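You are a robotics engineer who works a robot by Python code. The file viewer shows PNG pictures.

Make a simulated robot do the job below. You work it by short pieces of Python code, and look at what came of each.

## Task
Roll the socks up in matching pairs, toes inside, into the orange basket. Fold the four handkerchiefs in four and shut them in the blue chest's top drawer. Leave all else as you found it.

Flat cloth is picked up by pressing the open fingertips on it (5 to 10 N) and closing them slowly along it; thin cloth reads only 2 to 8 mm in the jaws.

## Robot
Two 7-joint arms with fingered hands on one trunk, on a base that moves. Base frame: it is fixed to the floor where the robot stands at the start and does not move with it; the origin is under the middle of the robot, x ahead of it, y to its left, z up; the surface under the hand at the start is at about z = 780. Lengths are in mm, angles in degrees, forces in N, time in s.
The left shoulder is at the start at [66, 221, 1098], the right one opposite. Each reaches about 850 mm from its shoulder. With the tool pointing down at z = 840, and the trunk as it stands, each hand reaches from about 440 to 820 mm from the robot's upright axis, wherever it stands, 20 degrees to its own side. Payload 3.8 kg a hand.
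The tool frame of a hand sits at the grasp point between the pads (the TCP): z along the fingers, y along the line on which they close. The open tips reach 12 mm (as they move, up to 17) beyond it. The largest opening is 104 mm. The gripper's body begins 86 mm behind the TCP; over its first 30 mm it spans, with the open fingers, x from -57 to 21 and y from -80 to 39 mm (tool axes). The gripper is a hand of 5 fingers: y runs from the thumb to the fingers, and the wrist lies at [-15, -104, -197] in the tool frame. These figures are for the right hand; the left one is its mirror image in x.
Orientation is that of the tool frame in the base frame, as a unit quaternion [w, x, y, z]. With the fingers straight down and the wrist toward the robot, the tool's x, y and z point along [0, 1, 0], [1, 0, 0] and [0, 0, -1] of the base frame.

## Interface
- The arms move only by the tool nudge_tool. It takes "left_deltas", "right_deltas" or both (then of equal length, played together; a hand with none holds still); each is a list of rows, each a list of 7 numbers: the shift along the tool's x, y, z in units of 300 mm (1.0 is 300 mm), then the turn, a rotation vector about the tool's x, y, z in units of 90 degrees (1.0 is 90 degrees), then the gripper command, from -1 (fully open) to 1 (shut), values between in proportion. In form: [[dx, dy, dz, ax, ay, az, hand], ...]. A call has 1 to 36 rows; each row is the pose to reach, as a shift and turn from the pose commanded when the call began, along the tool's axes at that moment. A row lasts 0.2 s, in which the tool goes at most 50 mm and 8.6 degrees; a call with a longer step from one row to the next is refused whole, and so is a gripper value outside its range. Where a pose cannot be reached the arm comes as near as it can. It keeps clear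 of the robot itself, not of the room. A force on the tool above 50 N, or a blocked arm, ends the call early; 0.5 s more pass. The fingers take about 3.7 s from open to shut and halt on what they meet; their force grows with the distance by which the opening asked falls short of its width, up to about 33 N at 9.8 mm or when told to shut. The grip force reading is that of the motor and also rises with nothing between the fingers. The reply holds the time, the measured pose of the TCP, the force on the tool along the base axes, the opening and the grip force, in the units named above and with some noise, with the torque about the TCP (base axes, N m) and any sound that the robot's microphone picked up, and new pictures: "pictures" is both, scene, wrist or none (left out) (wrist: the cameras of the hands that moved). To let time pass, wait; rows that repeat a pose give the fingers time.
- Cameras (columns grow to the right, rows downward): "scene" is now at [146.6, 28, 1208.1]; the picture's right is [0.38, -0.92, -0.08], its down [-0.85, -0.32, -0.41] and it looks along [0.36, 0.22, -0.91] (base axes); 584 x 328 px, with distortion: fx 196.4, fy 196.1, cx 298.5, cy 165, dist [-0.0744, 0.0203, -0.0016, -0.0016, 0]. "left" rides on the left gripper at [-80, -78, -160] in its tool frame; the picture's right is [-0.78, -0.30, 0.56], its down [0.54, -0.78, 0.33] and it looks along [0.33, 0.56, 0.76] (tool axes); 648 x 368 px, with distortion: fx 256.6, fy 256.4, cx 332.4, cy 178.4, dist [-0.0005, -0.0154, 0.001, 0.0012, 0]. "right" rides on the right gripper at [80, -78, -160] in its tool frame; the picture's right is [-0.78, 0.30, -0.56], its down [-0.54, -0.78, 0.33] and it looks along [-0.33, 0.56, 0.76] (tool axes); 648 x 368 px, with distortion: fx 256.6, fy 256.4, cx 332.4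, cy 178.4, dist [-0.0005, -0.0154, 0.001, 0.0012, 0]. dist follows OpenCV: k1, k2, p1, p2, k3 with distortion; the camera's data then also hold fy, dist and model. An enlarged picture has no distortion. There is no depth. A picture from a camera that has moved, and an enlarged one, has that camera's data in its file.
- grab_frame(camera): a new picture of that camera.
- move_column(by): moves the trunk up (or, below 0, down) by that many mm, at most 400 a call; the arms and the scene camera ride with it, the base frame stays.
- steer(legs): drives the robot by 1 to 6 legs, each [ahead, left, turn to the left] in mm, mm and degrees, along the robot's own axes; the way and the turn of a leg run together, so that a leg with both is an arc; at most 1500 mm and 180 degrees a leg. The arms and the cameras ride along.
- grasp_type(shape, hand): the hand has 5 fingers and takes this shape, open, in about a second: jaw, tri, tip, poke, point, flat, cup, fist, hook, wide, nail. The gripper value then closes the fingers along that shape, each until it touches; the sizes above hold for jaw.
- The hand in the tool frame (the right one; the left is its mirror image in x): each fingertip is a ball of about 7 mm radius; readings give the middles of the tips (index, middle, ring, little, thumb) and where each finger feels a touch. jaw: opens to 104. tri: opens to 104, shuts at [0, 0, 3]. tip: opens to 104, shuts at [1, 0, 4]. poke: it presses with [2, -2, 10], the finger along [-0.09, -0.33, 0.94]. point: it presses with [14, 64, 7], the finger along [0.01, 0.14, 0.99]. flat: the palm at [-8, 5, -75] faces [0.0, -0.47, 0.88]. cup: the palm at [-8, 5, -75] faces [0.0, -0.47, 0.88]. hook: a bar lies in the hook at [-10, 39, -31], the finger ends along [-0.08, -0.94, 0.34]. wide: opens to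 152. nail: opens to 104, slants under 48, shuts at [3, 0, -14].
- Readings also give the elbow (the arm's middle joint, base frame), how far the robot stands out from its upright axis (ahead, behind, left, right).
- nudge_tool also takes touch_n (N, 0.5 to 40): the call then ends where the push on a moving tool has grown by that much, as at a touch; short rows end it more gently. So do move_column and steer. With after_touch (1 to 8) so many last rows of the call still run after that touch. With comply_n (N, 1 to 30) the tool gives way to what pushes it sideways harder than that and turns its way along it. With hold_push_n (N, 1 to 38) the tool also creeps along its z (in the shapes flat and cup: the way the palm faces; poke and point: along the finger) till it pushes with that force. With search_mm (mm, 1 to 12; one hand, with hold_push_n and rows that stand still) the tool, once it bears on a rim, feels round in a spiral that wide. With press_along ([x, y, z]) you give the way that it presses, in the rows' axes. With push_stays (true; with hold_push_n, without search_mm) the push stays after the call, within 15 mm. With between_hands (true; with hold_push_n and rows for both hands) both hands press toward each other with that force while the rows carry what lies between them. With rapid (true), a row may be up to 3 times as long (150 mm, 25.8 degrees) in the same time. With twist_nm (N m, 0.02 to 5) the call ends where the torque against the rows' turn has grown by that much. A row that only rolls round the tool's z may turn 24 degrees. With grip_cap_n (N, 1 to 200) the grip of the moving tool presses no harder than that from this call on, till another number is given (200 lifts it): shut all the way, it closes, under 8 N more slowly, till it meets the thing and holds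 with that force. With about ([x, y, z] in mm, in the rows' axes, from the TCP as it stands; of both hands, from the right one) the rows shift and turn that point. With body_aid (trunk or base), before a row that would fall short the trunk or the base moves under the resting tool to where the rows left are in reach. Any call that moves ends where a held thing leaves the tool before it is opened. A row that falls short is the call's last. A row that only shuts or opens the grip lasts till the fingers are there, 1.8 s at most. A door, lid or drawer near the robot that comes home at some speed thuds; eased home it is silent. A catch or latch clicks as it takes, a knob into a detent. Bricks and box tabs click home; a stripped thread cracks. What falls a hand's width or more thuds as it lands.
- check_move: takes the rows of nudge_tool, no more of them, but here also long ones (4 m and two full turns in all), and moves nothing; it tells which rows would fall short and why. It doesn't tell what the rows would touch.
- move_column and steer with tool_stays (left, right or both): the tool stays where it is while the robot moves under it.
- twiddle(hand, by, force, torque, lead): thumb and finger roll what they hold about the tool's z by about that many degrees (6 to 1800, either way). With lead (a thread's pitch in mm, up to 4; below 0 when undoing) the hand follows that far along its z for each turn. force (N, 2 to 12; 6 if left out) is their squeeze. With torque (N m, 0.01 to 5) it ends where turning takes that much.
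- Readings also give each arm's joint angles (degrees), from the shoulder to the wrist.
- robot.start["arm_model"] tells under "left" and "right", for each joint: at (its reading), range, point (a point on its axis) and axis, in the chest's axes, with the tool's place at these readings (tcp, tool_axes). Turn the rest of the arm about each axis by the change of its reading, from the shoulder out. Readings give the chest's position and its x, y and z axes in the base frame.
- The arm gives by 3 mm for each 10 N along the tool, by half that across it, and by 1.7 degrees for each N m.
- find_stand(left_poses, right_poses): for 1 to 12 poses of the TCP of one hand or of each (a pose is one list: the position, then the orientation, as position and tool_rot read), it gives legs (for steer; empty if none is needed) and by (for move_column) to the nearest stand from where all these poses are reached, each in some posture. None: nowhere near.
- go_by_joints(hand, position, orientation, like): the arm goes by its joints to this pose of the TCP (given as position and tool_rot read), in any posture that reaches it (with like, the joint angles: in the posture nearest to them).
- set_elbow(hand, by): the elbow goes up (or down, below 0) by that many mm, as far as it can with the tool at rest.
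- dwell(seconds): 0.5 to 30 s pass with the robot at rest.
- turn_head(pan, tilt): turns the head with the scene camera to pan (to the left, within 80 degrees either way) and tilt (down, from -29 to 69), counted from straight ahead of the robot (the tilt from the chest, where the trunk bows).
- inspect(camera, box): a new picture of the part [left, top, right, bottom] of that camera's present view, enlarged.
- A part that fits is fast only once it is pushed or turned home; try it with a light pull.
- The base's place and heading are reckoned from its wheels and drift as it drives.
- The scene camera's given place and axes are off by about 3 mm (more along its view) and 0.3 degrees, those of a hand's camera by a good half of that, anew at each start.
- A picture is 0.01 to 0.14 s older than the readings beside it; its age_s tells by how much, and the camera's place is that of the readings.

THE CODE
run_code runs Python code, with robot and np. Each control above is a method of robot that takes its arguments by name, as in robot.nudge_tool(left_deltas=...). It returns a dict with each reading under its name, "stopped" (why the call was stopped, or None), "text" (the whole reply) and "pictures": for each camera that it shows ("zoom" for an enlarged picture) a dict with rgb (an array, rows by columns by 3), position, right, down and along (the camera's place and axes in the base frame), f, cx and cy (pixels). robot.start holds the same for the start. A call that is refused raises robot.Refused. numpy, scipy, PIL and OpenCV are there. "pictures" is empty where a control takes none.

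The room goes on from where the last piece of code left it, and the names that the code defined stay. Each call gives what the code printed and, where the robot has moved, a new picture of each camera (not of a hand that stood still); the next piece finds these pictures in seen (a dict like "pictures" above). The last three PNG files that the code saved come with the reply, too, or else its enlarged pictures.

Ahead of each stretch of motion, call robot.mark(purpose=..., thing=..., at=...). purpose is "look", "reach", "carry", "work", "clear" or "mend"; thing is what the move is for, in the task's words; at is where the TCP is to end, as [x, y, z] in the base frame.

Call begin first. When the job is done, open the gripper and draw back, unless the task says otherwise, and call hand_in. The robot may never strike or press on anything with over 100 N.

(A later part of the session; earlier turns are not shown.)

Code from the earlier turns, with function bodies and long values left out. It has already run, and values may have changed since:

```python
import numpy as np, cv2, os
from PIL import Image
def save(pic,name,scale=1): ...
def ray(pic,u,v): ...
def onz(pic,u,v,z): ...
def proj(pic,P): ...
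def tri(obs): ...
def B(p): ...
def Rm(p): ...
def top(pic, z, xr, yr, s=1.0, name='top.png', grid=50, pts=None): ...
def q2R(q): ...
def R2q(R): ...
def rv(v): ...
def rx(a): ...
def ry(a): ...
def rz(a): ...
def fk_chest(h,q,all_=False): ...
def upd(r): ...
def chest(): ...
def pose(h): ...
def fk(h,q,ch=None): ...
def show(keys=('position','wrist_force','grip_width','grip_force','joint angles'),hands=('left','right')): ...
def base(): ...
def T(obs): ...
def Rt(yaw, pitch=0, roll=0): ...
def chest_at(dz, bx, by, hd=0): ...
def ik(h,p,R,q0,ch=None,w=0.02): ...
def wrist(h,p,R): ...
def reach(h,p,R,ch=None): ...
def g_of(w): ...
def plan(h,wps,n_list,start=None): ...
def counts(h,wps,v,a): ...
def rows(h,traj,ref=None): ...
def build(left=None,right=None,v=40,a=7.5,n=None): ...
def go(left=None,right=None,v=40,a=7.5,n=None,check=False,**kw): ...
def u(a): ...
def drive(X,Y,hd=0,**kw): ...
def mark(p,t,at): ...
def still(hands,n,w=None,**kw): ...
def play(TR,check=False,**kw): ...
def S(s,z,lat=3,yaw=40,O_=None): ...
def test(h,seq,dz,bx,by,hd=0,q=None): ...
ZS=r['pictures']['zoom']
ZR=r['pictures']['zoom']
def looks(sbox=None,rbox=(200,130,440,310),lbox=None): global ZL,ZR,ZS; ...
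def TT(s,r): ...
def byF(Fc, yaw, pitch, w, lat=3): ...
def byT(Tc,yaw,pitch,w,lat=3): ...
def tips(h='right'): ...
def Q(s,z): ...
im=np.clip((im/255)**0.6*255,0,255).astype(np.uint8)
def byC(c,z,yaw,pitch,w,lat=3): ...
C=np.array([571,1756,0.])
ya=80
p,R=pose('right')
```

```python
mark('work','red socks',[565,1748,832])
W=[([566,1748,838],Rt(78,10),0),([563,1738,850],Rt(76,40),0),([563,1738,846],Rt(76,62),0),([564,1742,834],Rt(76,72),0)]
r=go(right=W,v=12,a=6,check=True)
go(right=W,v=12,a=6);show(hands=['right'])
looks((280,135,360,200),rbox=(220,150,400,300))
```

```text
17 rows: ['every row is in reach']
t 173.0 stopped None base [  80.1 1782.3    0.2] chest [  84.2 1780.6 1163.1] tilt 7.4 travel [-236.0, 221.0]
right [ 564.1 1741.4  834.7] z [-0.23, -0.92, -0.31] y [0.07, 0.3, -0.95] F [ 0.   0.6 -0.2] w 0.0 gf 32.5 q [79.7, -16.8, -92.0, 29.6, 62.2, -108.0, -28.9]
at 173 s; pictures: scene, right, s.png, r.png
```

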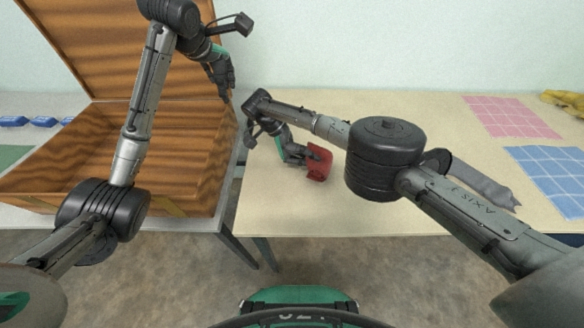

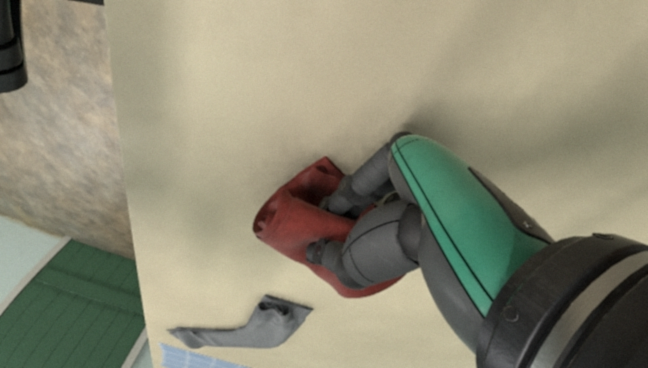

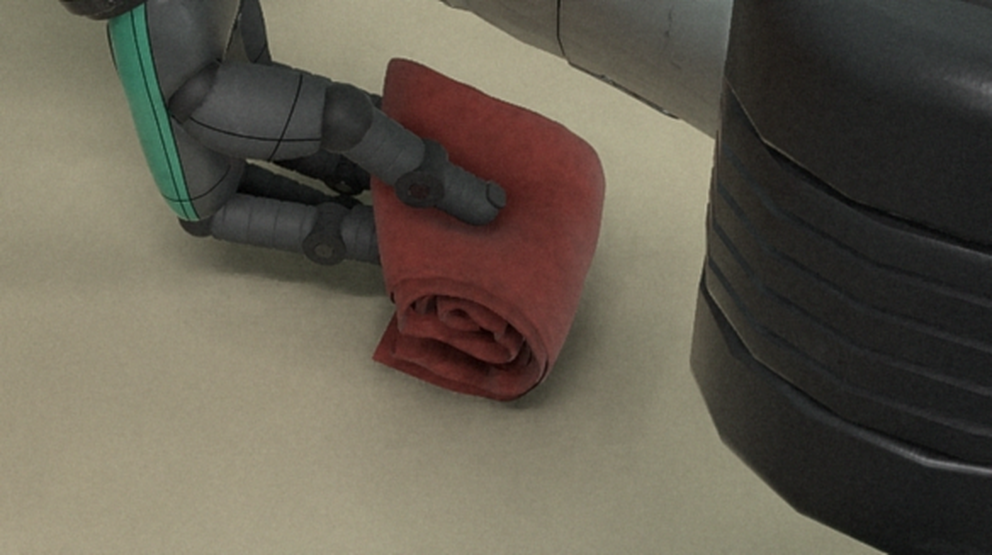

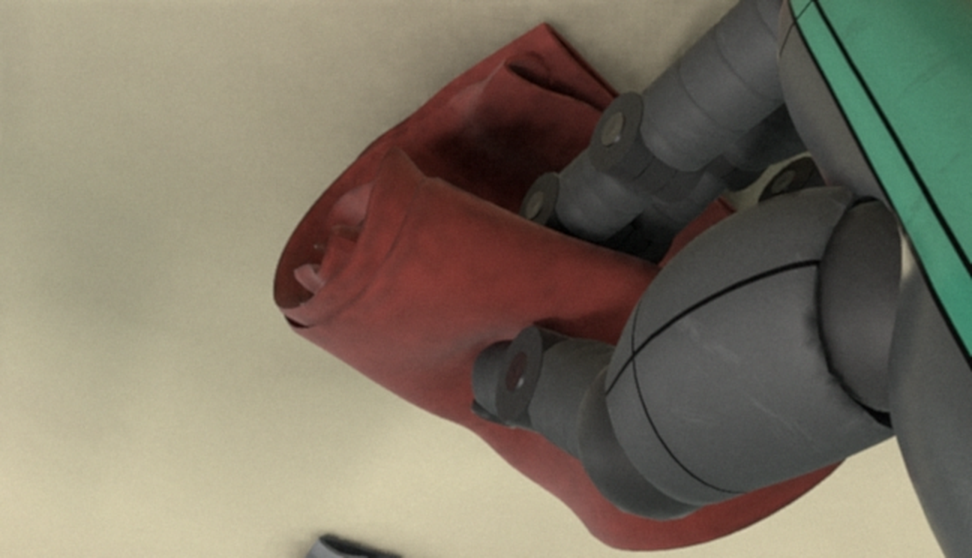

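```python
mark('clear','roll of red socks',[560,1700,905])
P=np.array([564,1743,0.])
go(right=[(P+[0,0,829],Rt(76,68),0),(P+u(76)*3+[0,0,830],Rt(76,63),32),(P+u(76)*34+[0,0,829],Rt(76,50),38),(P+u(76)*52+[0,0,860],Rt(76,32),48),(P+u(76)*-20+[0,0,915],Rt(66,0),56)],n=[1,6,3,3,5]);show(hands=['right'])
looks((285,140,355,195),rbox=(160,130,440,368))
a=top(ZS,815,(480,700),(1650,1850),2.0,None,50);b=top(ZR,815,(480,700),(1650,1850),2.0,None,50)
Image.fromarray(np.hstack([a,b])).save('a.png')
```

```text
t 178.2 stopped None base [  80.1 1782.3    0.2] chest [  84.3 1780.9 1162.9] tilt 7.4 travel [-236.0, 221.0]
right [ 558.6 1724.2  913.9] z [0.01, -0.0, -1.0] y [0.41, 0.91, -0.0] F [ 0.1  0.5 -0.2] w 54.0 gf 0.2 q [65.0, 44.3, -59.5, 108.4, 76.3, -66.4, -11.0]
at 178 s; pictures: scene, right, s.png, r.png, a.png
```

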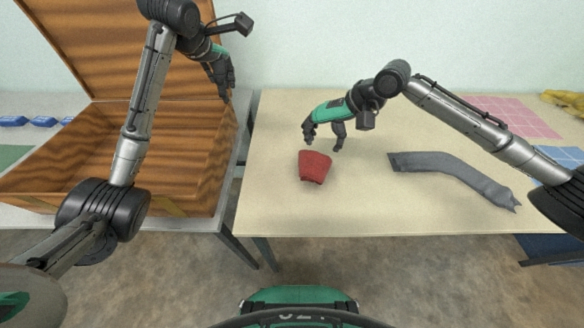

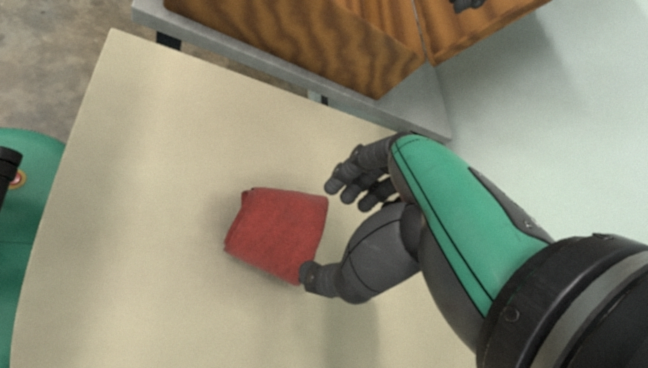

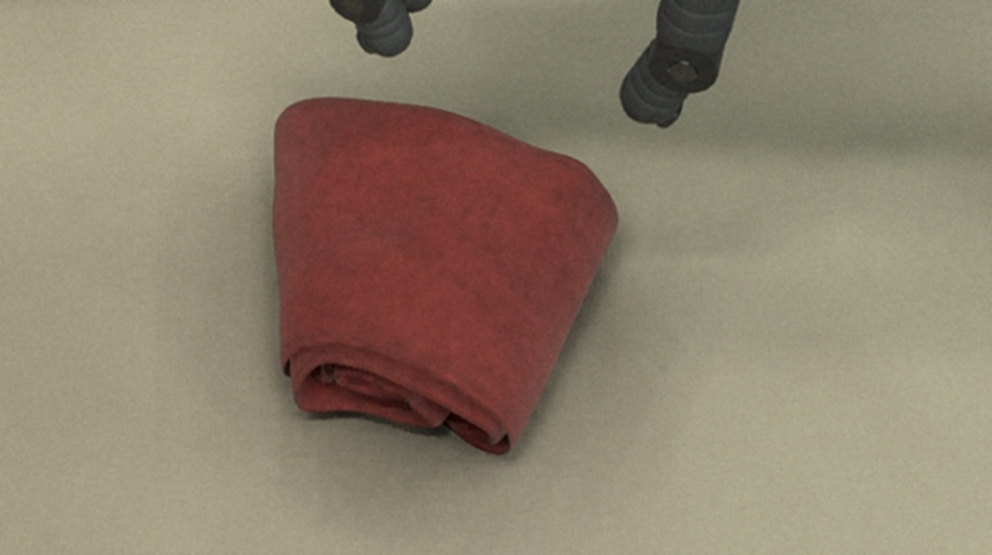

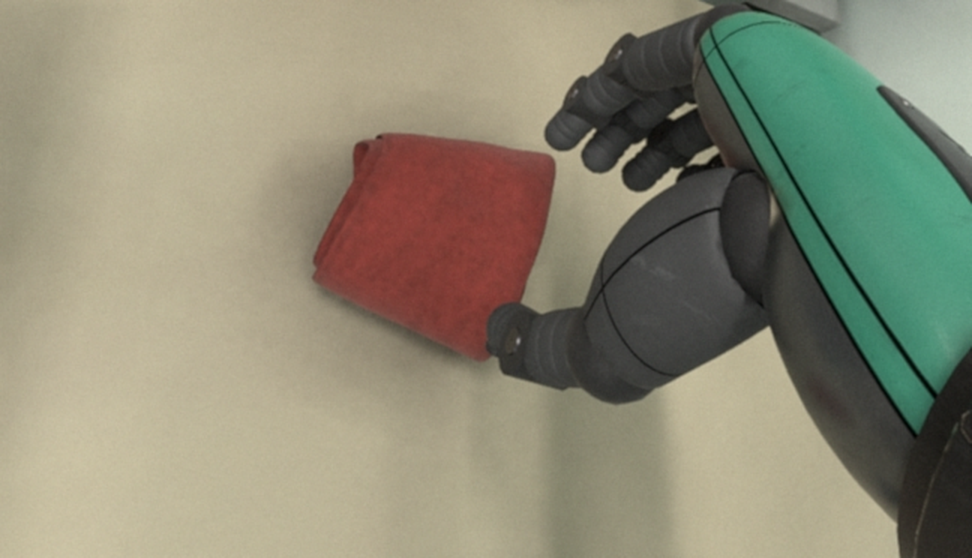

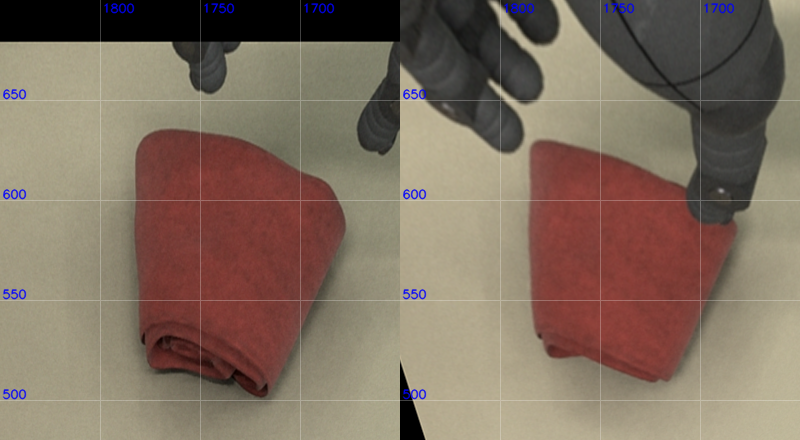

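```python
O=np.array([433,1151,0.])
mark('reach','toes of the grey socks',S(43,800,3,37))
drive(80,1365)
go(right=[(S(20,880,3,37),Rt(37,-5),49)],v=35);show()
looks((300,140,420,230),rbox=(180,150,420,330))
a=top(ZS,792,(390,690),(1100,1400),2.0,None,50,pts=[S(14,0,0,37),S(74,0,0,37)]);b=top(ZR,792,(390,690),(1100,1400),2.0,None,50)
Image.fromarray(np.hstack([a,b])).save('a.png')
```

```text
t 183.3 stopped None base [  74.1 1362.9    0.1] chest [  81.7 1365.1 1162.8] tilt 7.4 travel [-235.0, 221.0]
left [ 659.1 1550.5 1004.7] z [0.0, 0.0, -1.0] y [1.0, 0.07, 0.0] F [-0.  -0.1  0.1] w 50.5 gf 0.0 q [53.4, 21.2, -21.1, 102.3, 21.3, -103.3, 27.1]
right [ 447.1 1166.3  880.5] z [0.07, 0.05, -1.0] y [0.79, 0.6, 0.09] F [ 0.   0.7 -0.1] w 49.0 gf 0.0 q [42.0, 92.8, -55.7, 141.6, 57.8, -35.3, 24.6]
at 183 s; pictures: scene, right, left, s.png, r.png, a.png
```

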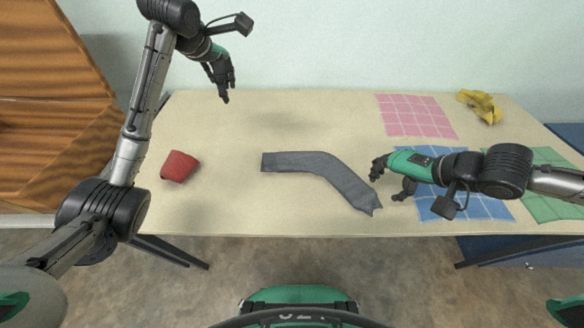

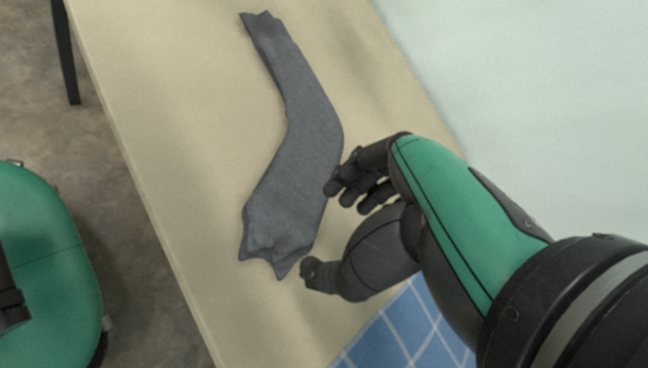

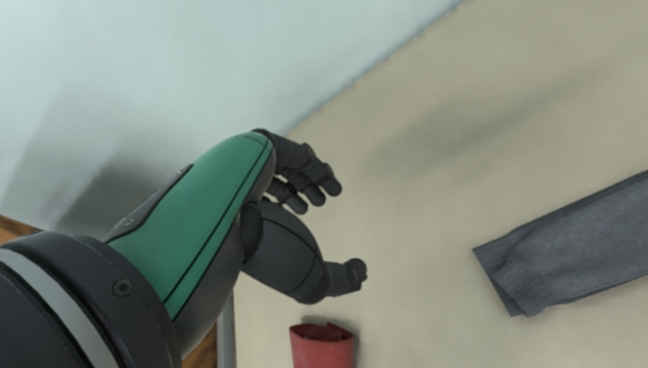

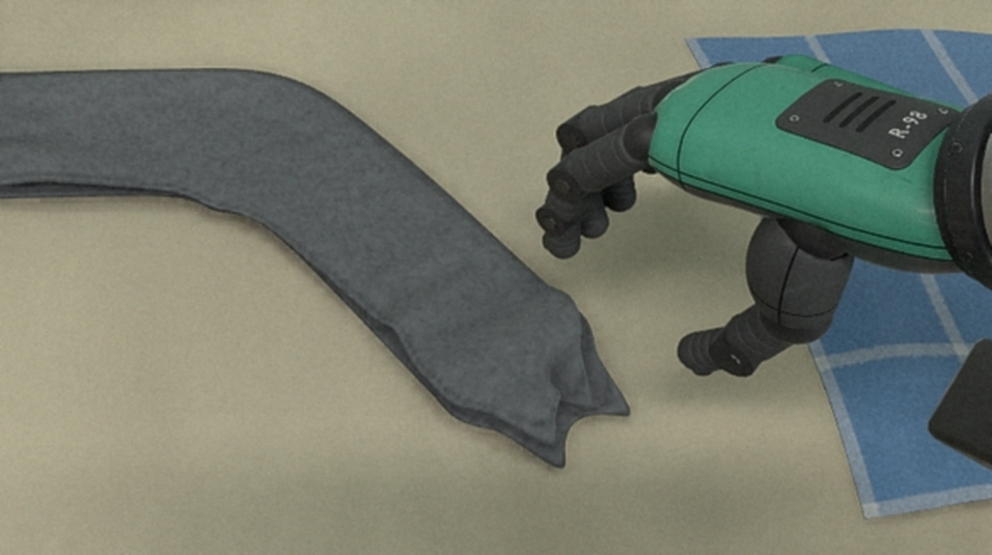

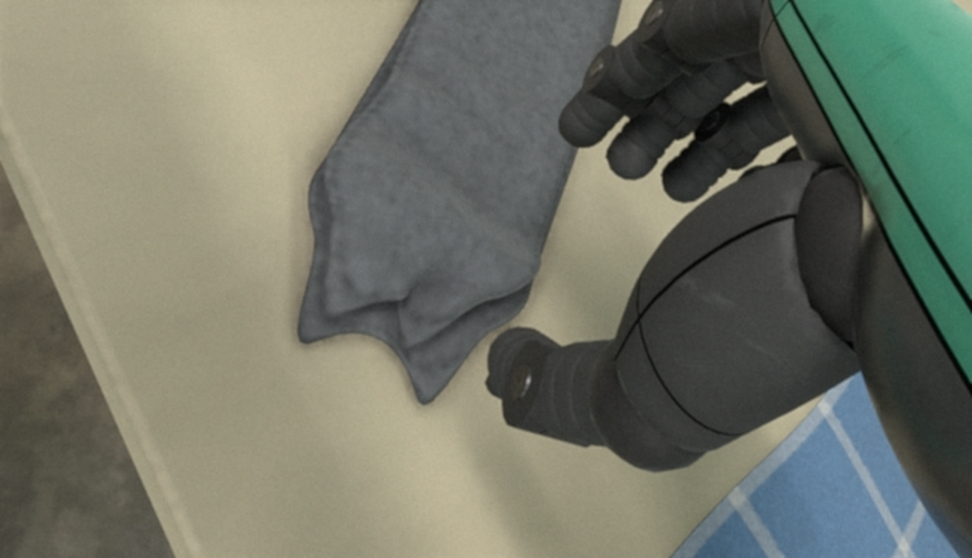

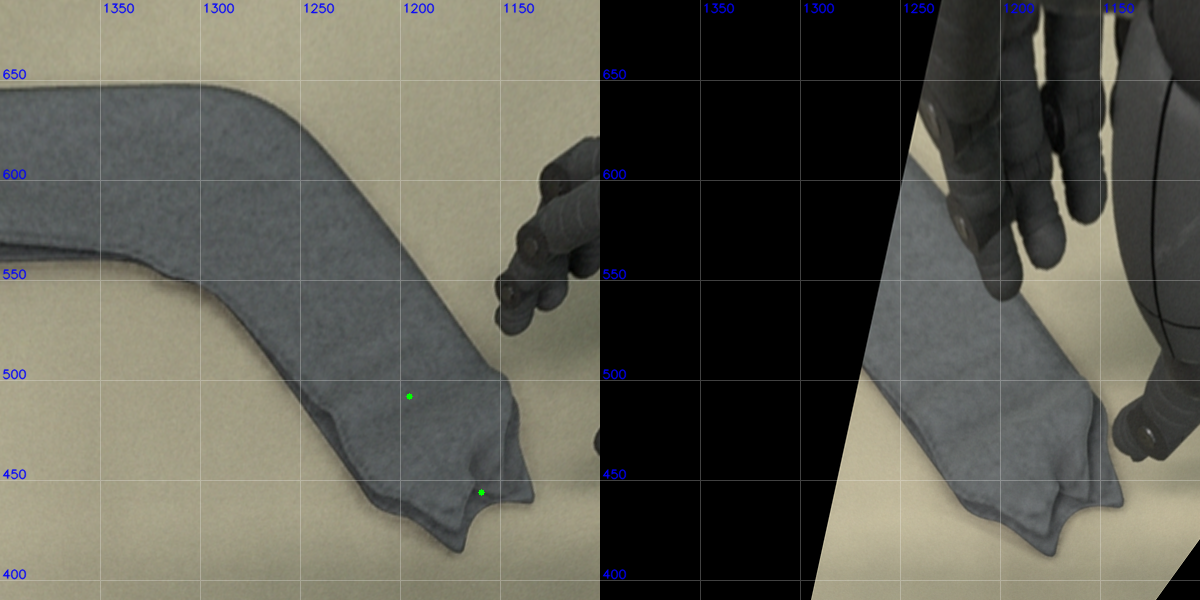

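```python
O=np.array([425,1157,0.]);ya=37
def G(s,z): return S(s,z,3,ya)
go(right=[(G(42,835),Rt(ya,-5),49),(G(42,812),Rt(ya,-5),49)],v=20)
still(['right'],8,hold_push_n=6);show(hands=['right'])
p,R=pose('right')
go(right=[(p+u(ya)*20,R,0)],n=[11],hold_push_n=6.5);show(hands=['right'])
mark('work','grey socks',G(130,826))
W=[(G(65,815),Rt(ya,5),0),(G(73,835),Rt(ya,28),0),(G(94,848),Rt(ya,50),0),(G(120,840),Rt(ya,66),0),(G(132,826),Rt(ya,70),0)]
go(right=W,v=12,a=6,check=True)
go(right=W[:2],v=12,a=6);show(hands=['right'])
looks((310,150,410,225))
```

```text
>> ['right_touch: [-, -, -, -, [4.0, -35.8, 11.6]]']
t 187.3 stopped None base [  74.1 1362.9    0.1] chest [  81.2 1365.1 1163.1] tilt 7.4 travel [-235.0, 221.0]
right [ 459.1 1185.2  797.4] z [0.07, 0.05, -1.0] y [0.8, 0.59, 0.09] F [-0.  -0.3  7.2] w 49.0 gf 0.0 q [34.5, 79.3, -60.8, 132.2, 38.0, -34.3, 31.6]
t 190.0 stopped None base [  74.1 1362.9    0.1] chest [  81.4 1365.  1162.9] tilt 7.4 travel [-235.0, 221.0]
right [ 474.8 1196.9  797.9] z [0.07, 0.05, -1.0] y [0.8, 0.6, 0.09] F [-1.4 -0.5  5.5] w 0.0 gf 32.8 q [36.3, 74.8, -60.4, 129.9, 39.4, -37.5, 29.7]
15 rows: ['every row is in reach']
t 191.7 stopped None base [  74.1 1362.9    0.1] chest [  82.3 1365.4 1162.7] tilt 7.5 travel [-235.0, 221.0]
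right [ 481.8 1203.3  832.6] z [-0.38, -0.29, -0.88] y [0.7, 0.53, -0.48] F [ 0.1  0.8 -0.1] w 0.0 gf 32.5 q [57.6, 50.9, -62.1, 114.2, 63.6, -87.2, 18.9]
at 192 s; pictures: scene, right, s.png, r.png
```

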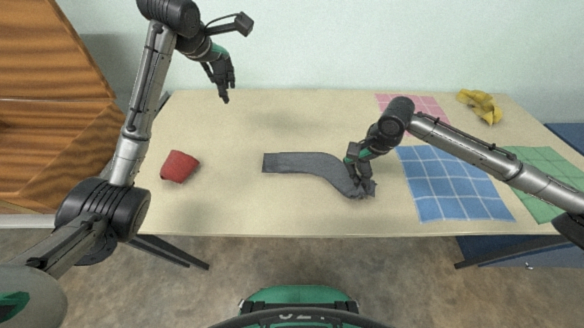

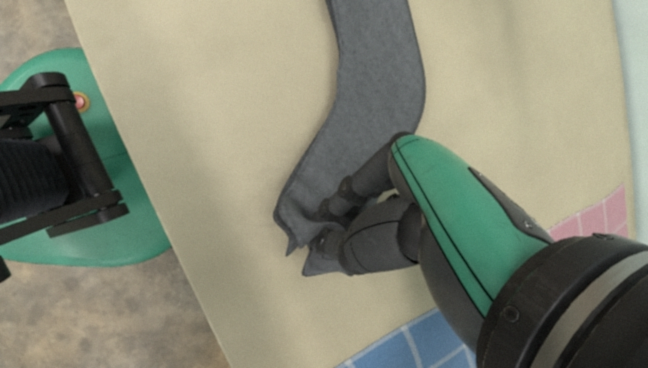

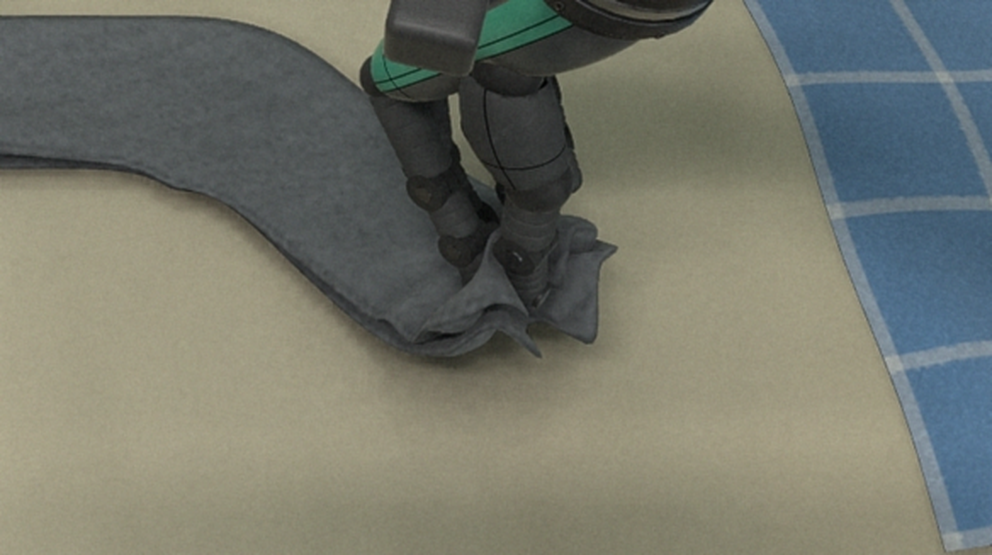

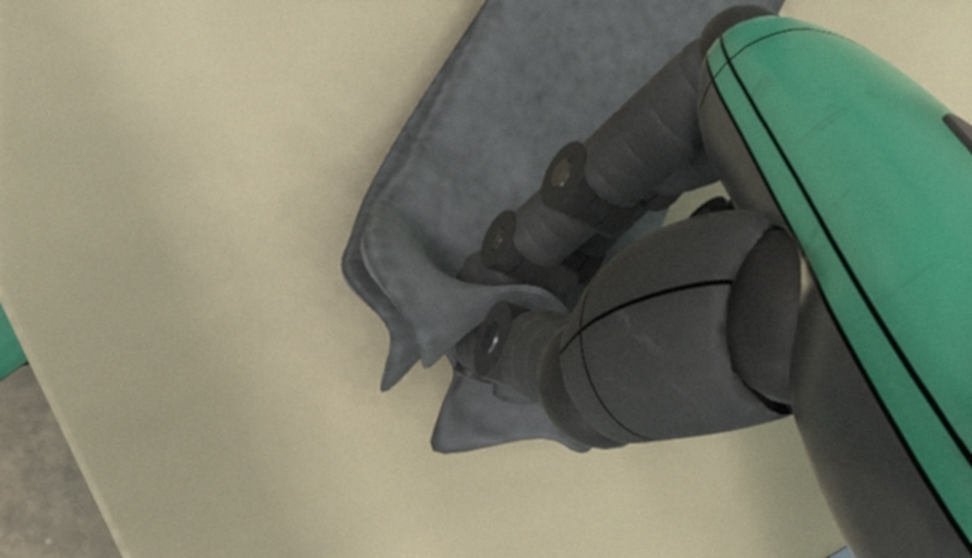

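```python
go(right=W[2:],v=12,a=6);show(hands=['right'])
go(right=[(G(134,829),Rt(ya,66),20),(G(160,829),Rt(ya,54),24),(G(182,840),Rt(ya,42),30),(G(150,885),Rt(ya,5),48)],n=[5,3,3,6]);show(hands=['right'])
looks((300,135,410,215),rbox=(180,150,460,368))
a=top(ZS,797,(440,690),(1140,1400),2.2,None,50);b=top(ZR,797,(440,690),(1140,1400),2.2,None,50)
Image.fromarray(np.hstack([a,b])).save('a.png')
```

```text
t 194.1 stopped None base [  74.1 1362.9    0.1] chest [  81.9 1365.1 1162.5] tilt 7.4 travel [-235.0, 221.0]
right [ 528.7 1238.8  826.3] z [-0.75, -0.56, -0.35] y [0.28, 0.21, -0.94] F [0.3 0.5 0.3] w 0.0 gf 32.8 q [80.2, 10.0, -89.8, 50.9, 81.5, -109.8, 5.5]
t 198.0 stopped None base [  74.1 1362.9    0.1] chest [  81.4 1364.9 1163.5] tilt 7.4 travel [-235.0, 221.0]
right [ 542.4 1250.2  885.6] z [-0.06, -0.05, -1.0] y [0.8, 0.6, -0.08] F [-0.   0.2 -0.5] w 47.5 gf 0.0 q [72.9, 56.8, -74.7, 118.8, 61.9, -62.1, 26.4]
at 198 s; pictures: scene, right, s.png, r.png, a.png
```

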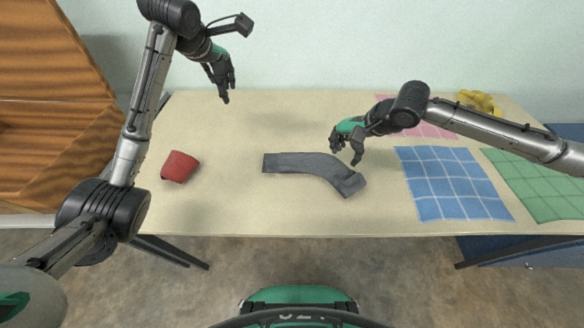

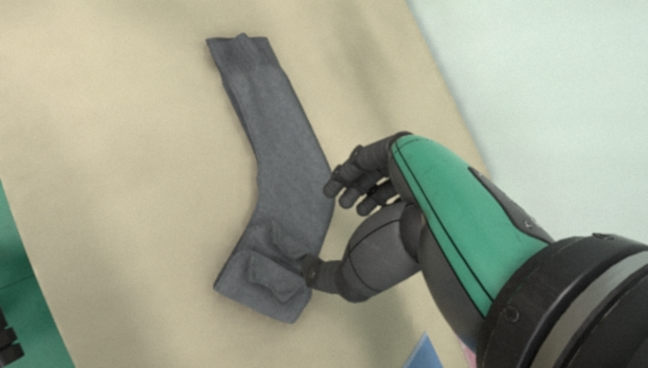

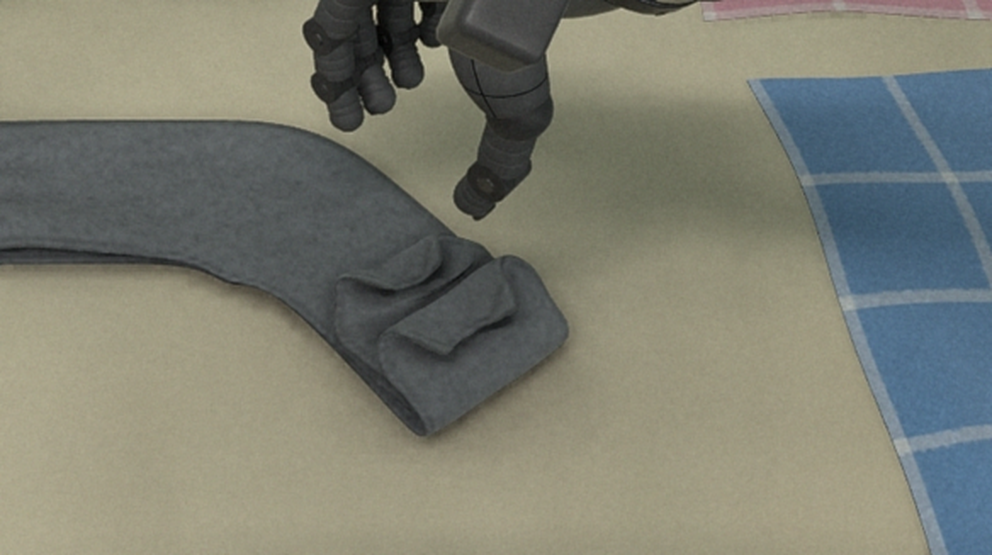

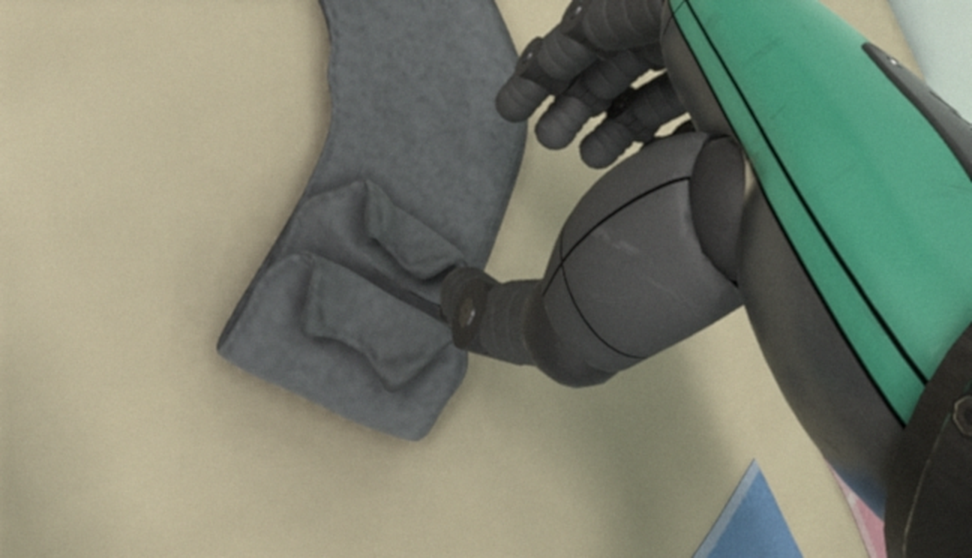

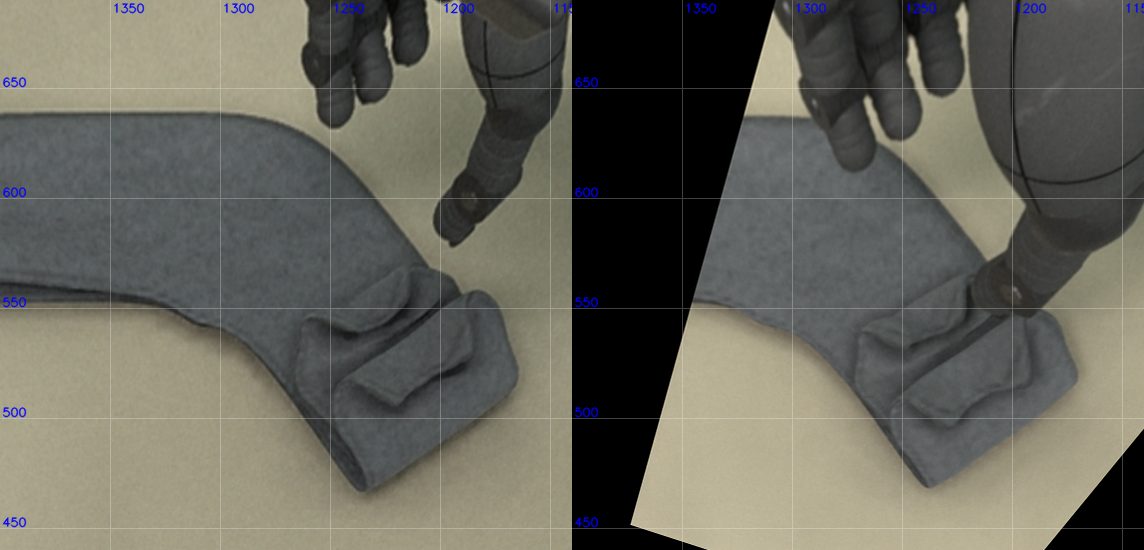

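```python
E=np.array([492,1205,0.]);ya=36
mark('reach','fold of the grey socks',Q(14,802))
go(right=[byF(Q(44,850),ya,-12,46),byF(Q(44,815),ya,-12,46)],v=20,a=6)
r=go(right=[byF(Q(44,805),ya,-11,46)],v=3.5,touch_n=4);print(tips()[[0,4]])
go(right=[byF(Q(44,802.5),ya,-10,30),byF(Q(44,801.5),ya,-3,21)],n=[4,3]);show(hands=['right']);print(tips()[[0,4]])
looks((325,160,385,205),rbox=(220,170,400,300))
```

```text
[[ 521.3 1238.4  806.1]
 [ 477.3 1198.2  795.7]]
t 202.5 stopped None base [  74.1 1362.9    0.1] chest [  82.2 1365.2 1162.3] tilt 7.5 travel [-235.0, 221.0]
right [ 511.9 1222.3  804.4] z [0.04, 0.03, -1.0] y [0.81, 0.59, 0.06] F [-0.5  0.8  0.4] w 15.3 gf 0.5 q [61.2, 67.3, -81.0, 123.9, 42.8, -41.6, 34.0]
[[ 519.1 1234.9  802.8]
 [ 503.1 1218.   802.9]]
at 203 s; pictures: scene, right, s.png, r.png
```

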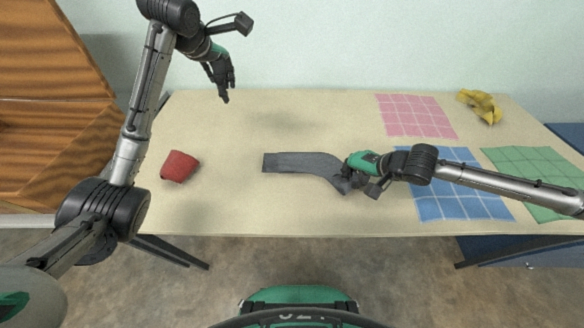

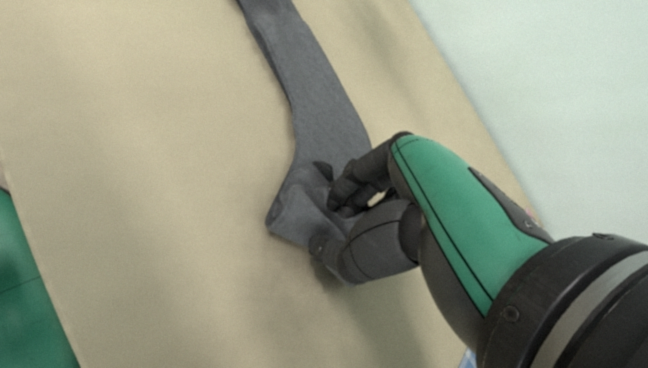

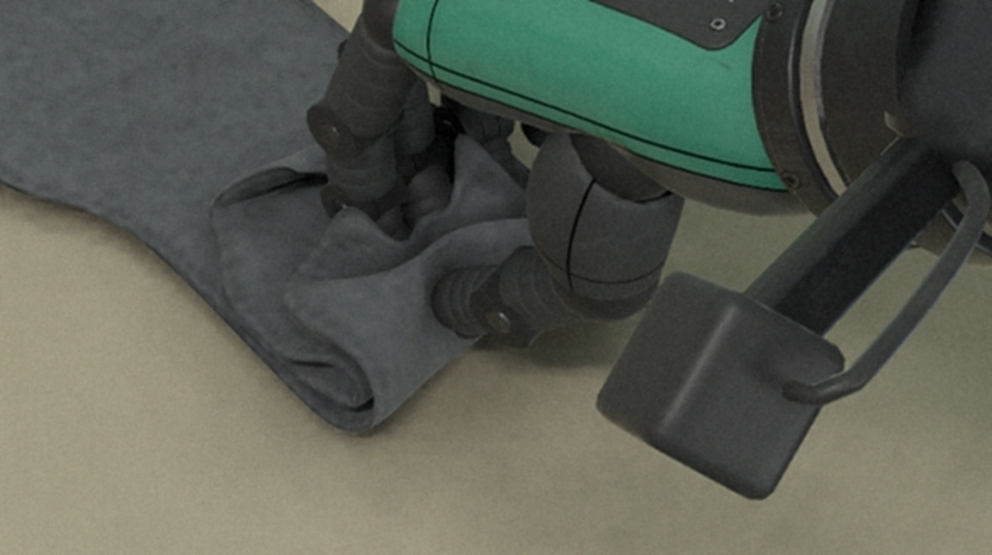

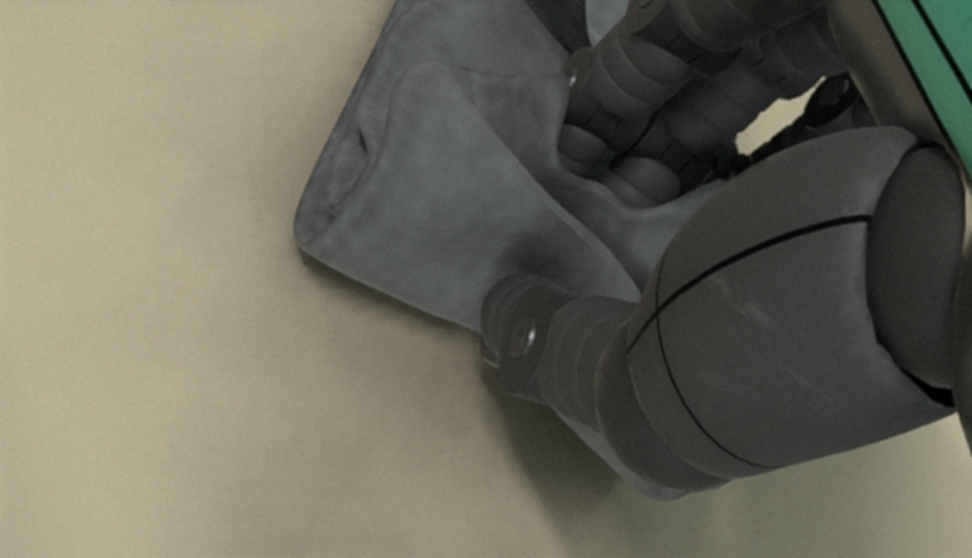

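```python
p,R=pose('right')
go(right=[(np.array([p[0],p[1],800.5]),Rt(ya,-8),18)],n=[2])
go(right=[(None,None,0)],n=[4],hold_push_n=4.5);show(hands=['right']);print(tips()[[0,4]])
mark('work','grey socks',Q(100,827))
lat=u(ya+90)*3
go(right=[(Q(30,820)+lat,Rt(ya,10),0),(Q(42,842)+lat,Rt(ya,32),0)],v=12,a=6);show(hands=['right'])
looks((315,150,385,205),rbox=(220,150,400,290))
```

```text
t 206.0 stopped None base [  74.1 1362.9    0.1] chest [  81.3 1365.1 1162.5] tilt 7.4 travel [-235.0, 221.0]
right [ 511.4 1223.5  799.9] z [0.11, 0.08, -0.99] y [0.8, 0.59, 0.14] F [-0.5  0.8  5.1] w 0.0 gf 32.7 q [57.5, 69.0, -80.4, 124.5, 35.3, -35.7, 38.1]
[[ 512.7 1232.2  796.3]
 [ 504.6 1218.5  794.4]]
t 207.9 stopped None base [  74.1 1362.9    0.1] chest [  82.  1365.  1162.7] tilt 7.4 travel [-235.0, 221.0]
right [ 524.1 1231.5  839.7] z [-0.43, -0.31, -0.85] y [0.69, 0.49, -0.53] F [ 0.   0.6 -0.2] w 0.0 gf 33.1 q [77.1, 42.3, -80.6, 100.5, 72.5, -83.9, 21.7]
at 208 s; pictures: scene, right, s.png, r.png
```

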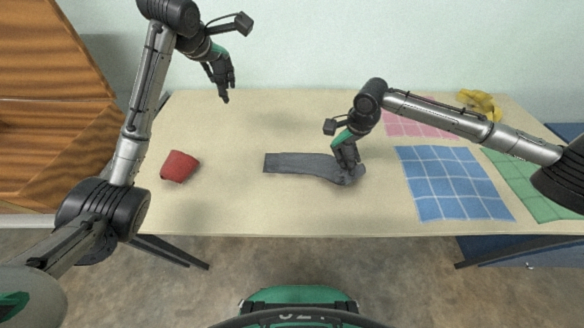

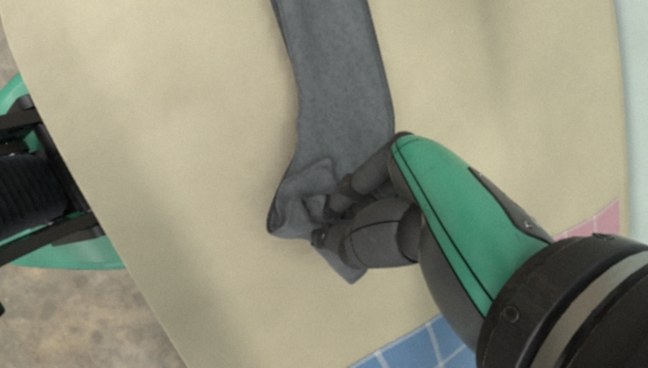

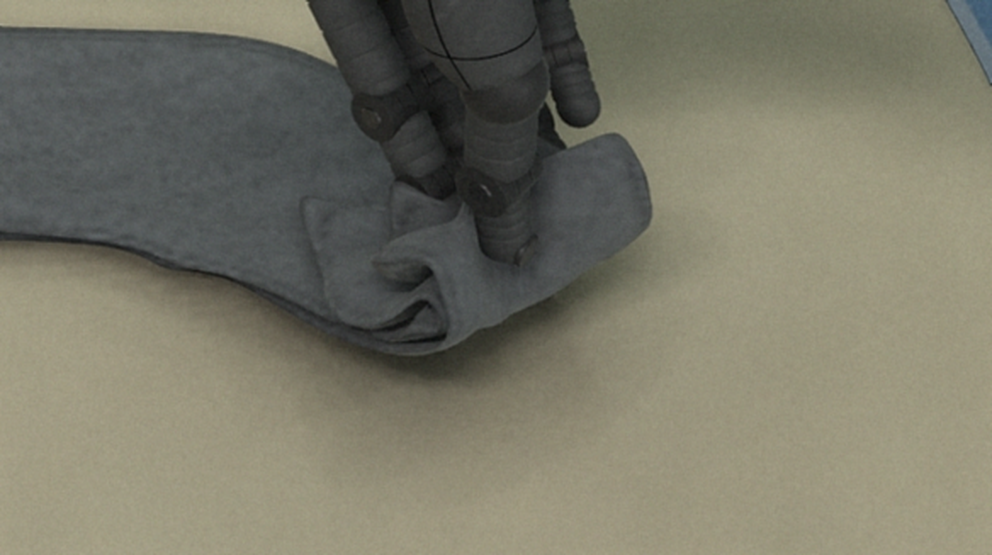

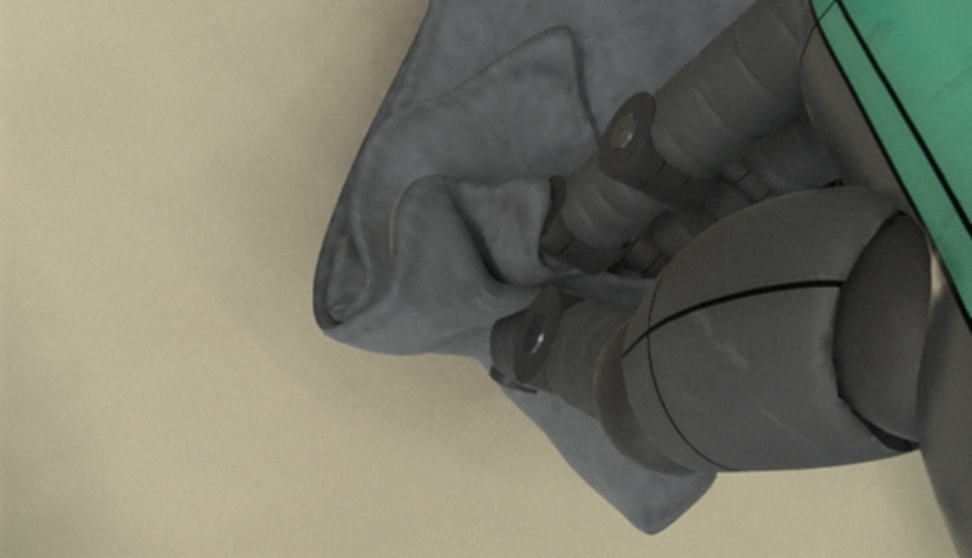

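```python
W=[(Q(66,850)+lat,Rt(40,50),0),(Q(92,842)+lat*2,Rt(45,64),0),(Q(100,826)+lat*2,Rt(46,68),0)]
r=go(right=W,v=12,a=6,check=True)
go(right=W,v=12,a=6);show(hands=['right'])
P=pose('right')[0]*[1,1,0]
go(right=[(P+u(46)*2+[0,0,828],Rt(46,63),24),(P+u(46)*26+[0,0,829],Rt(46,48),28),(P+u(46)*42+[0,0,852],Rt(46,32),36),(P+u(46)*0+[0,0,890],Rt(46,0),56)],n=[4,3,3,5]);show(hands=['right'])
looks((290,130,390,205),rbox=(160,130,440,368))
a=top(ZS,800,(460,690),(1160,1420),2.2,None,50);b=top(ZR,800,(460,690),(1160,1420),2.2,None,50)
Image.fromarray(np.hstack([a,b])).save('a.png')
```

```text
9 rows: ['every row is in reach']
t 210.4 stopped None base [  74.1 1362.9    0.1] chest [  81.5 1364.7 1163.6] tilt 7.4 travel [-235.0, 221.0]
right [ 569.3 1268.9  826. ] z [-0.64, -0.67, -0.38] y [0.26, 0.27, -0.93] F [0.1 0.9 0.3] w 0.0 gf 32.8 q [81.7, -8.9, -92.2, 21.9, 76.3, -105.7, -14.5]
t 214.0 stopped None base [  74.1 1362.9    0.1] chest [  82.2 1365.3 1162.9] tilt 7.4 travel [-235.0, 221.0]
right [ 570.6 1269.4  890.1] z [-0.0, -0.0, -1.0] y [0.7, 0.72, -0.0] F [0.1 0.7 0.3] w 54.5 gf 0.0 q [72.9, 53.6, -73.7, 112.5, 67.4, -55.9, 13.3]
at 214 s; pictures: scene, right, s.png, r.png, a.png
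```

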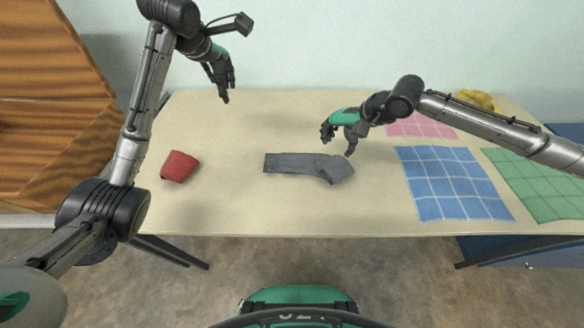

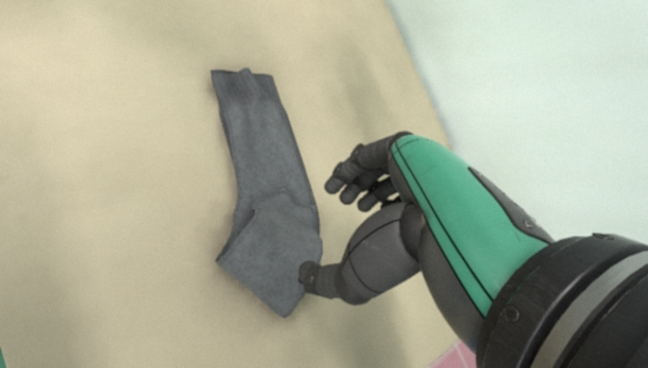

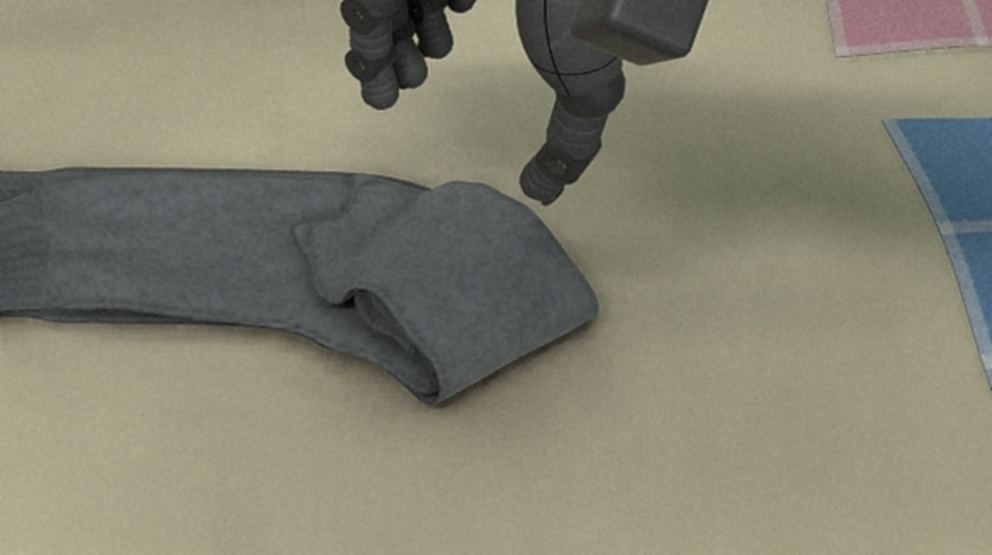

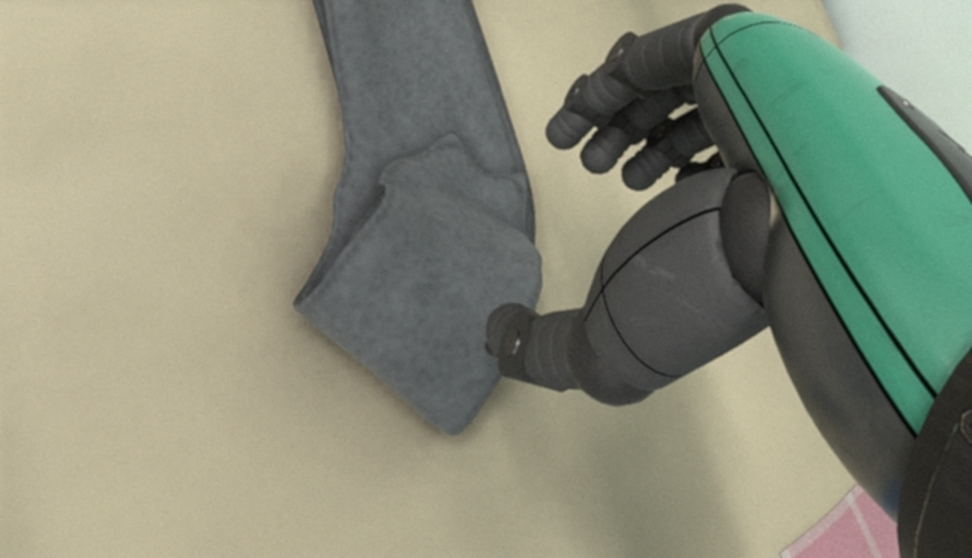

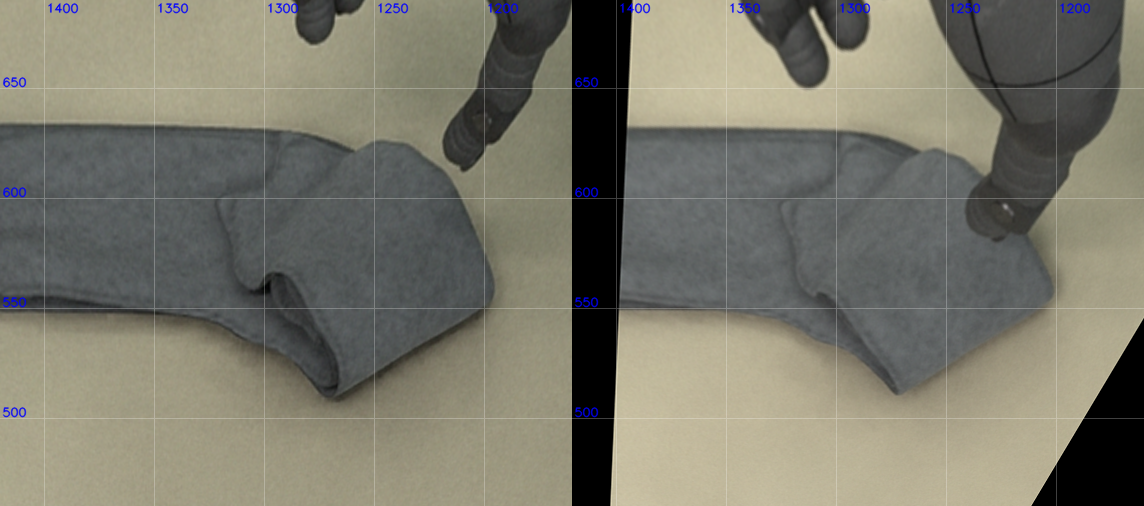

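```python
def gam(name,g=0.6):
    im=np.array(Image.open(name)).astype(float);lo,hi=np.percentile(im,0.5),np.percentile(im,99)
    Image.fromarray(np.clip((np.clip(im-lo,0,None)/(hi-lo))**g*255,0,255).astype(np.uint8)).save(name)
looks((308,148,360,190),rbox=(205,180,325,290));gam('s.png',0.7);gam('r.png',0.7)
```

```text
at 214 s; pictures: s.png, r.png
```

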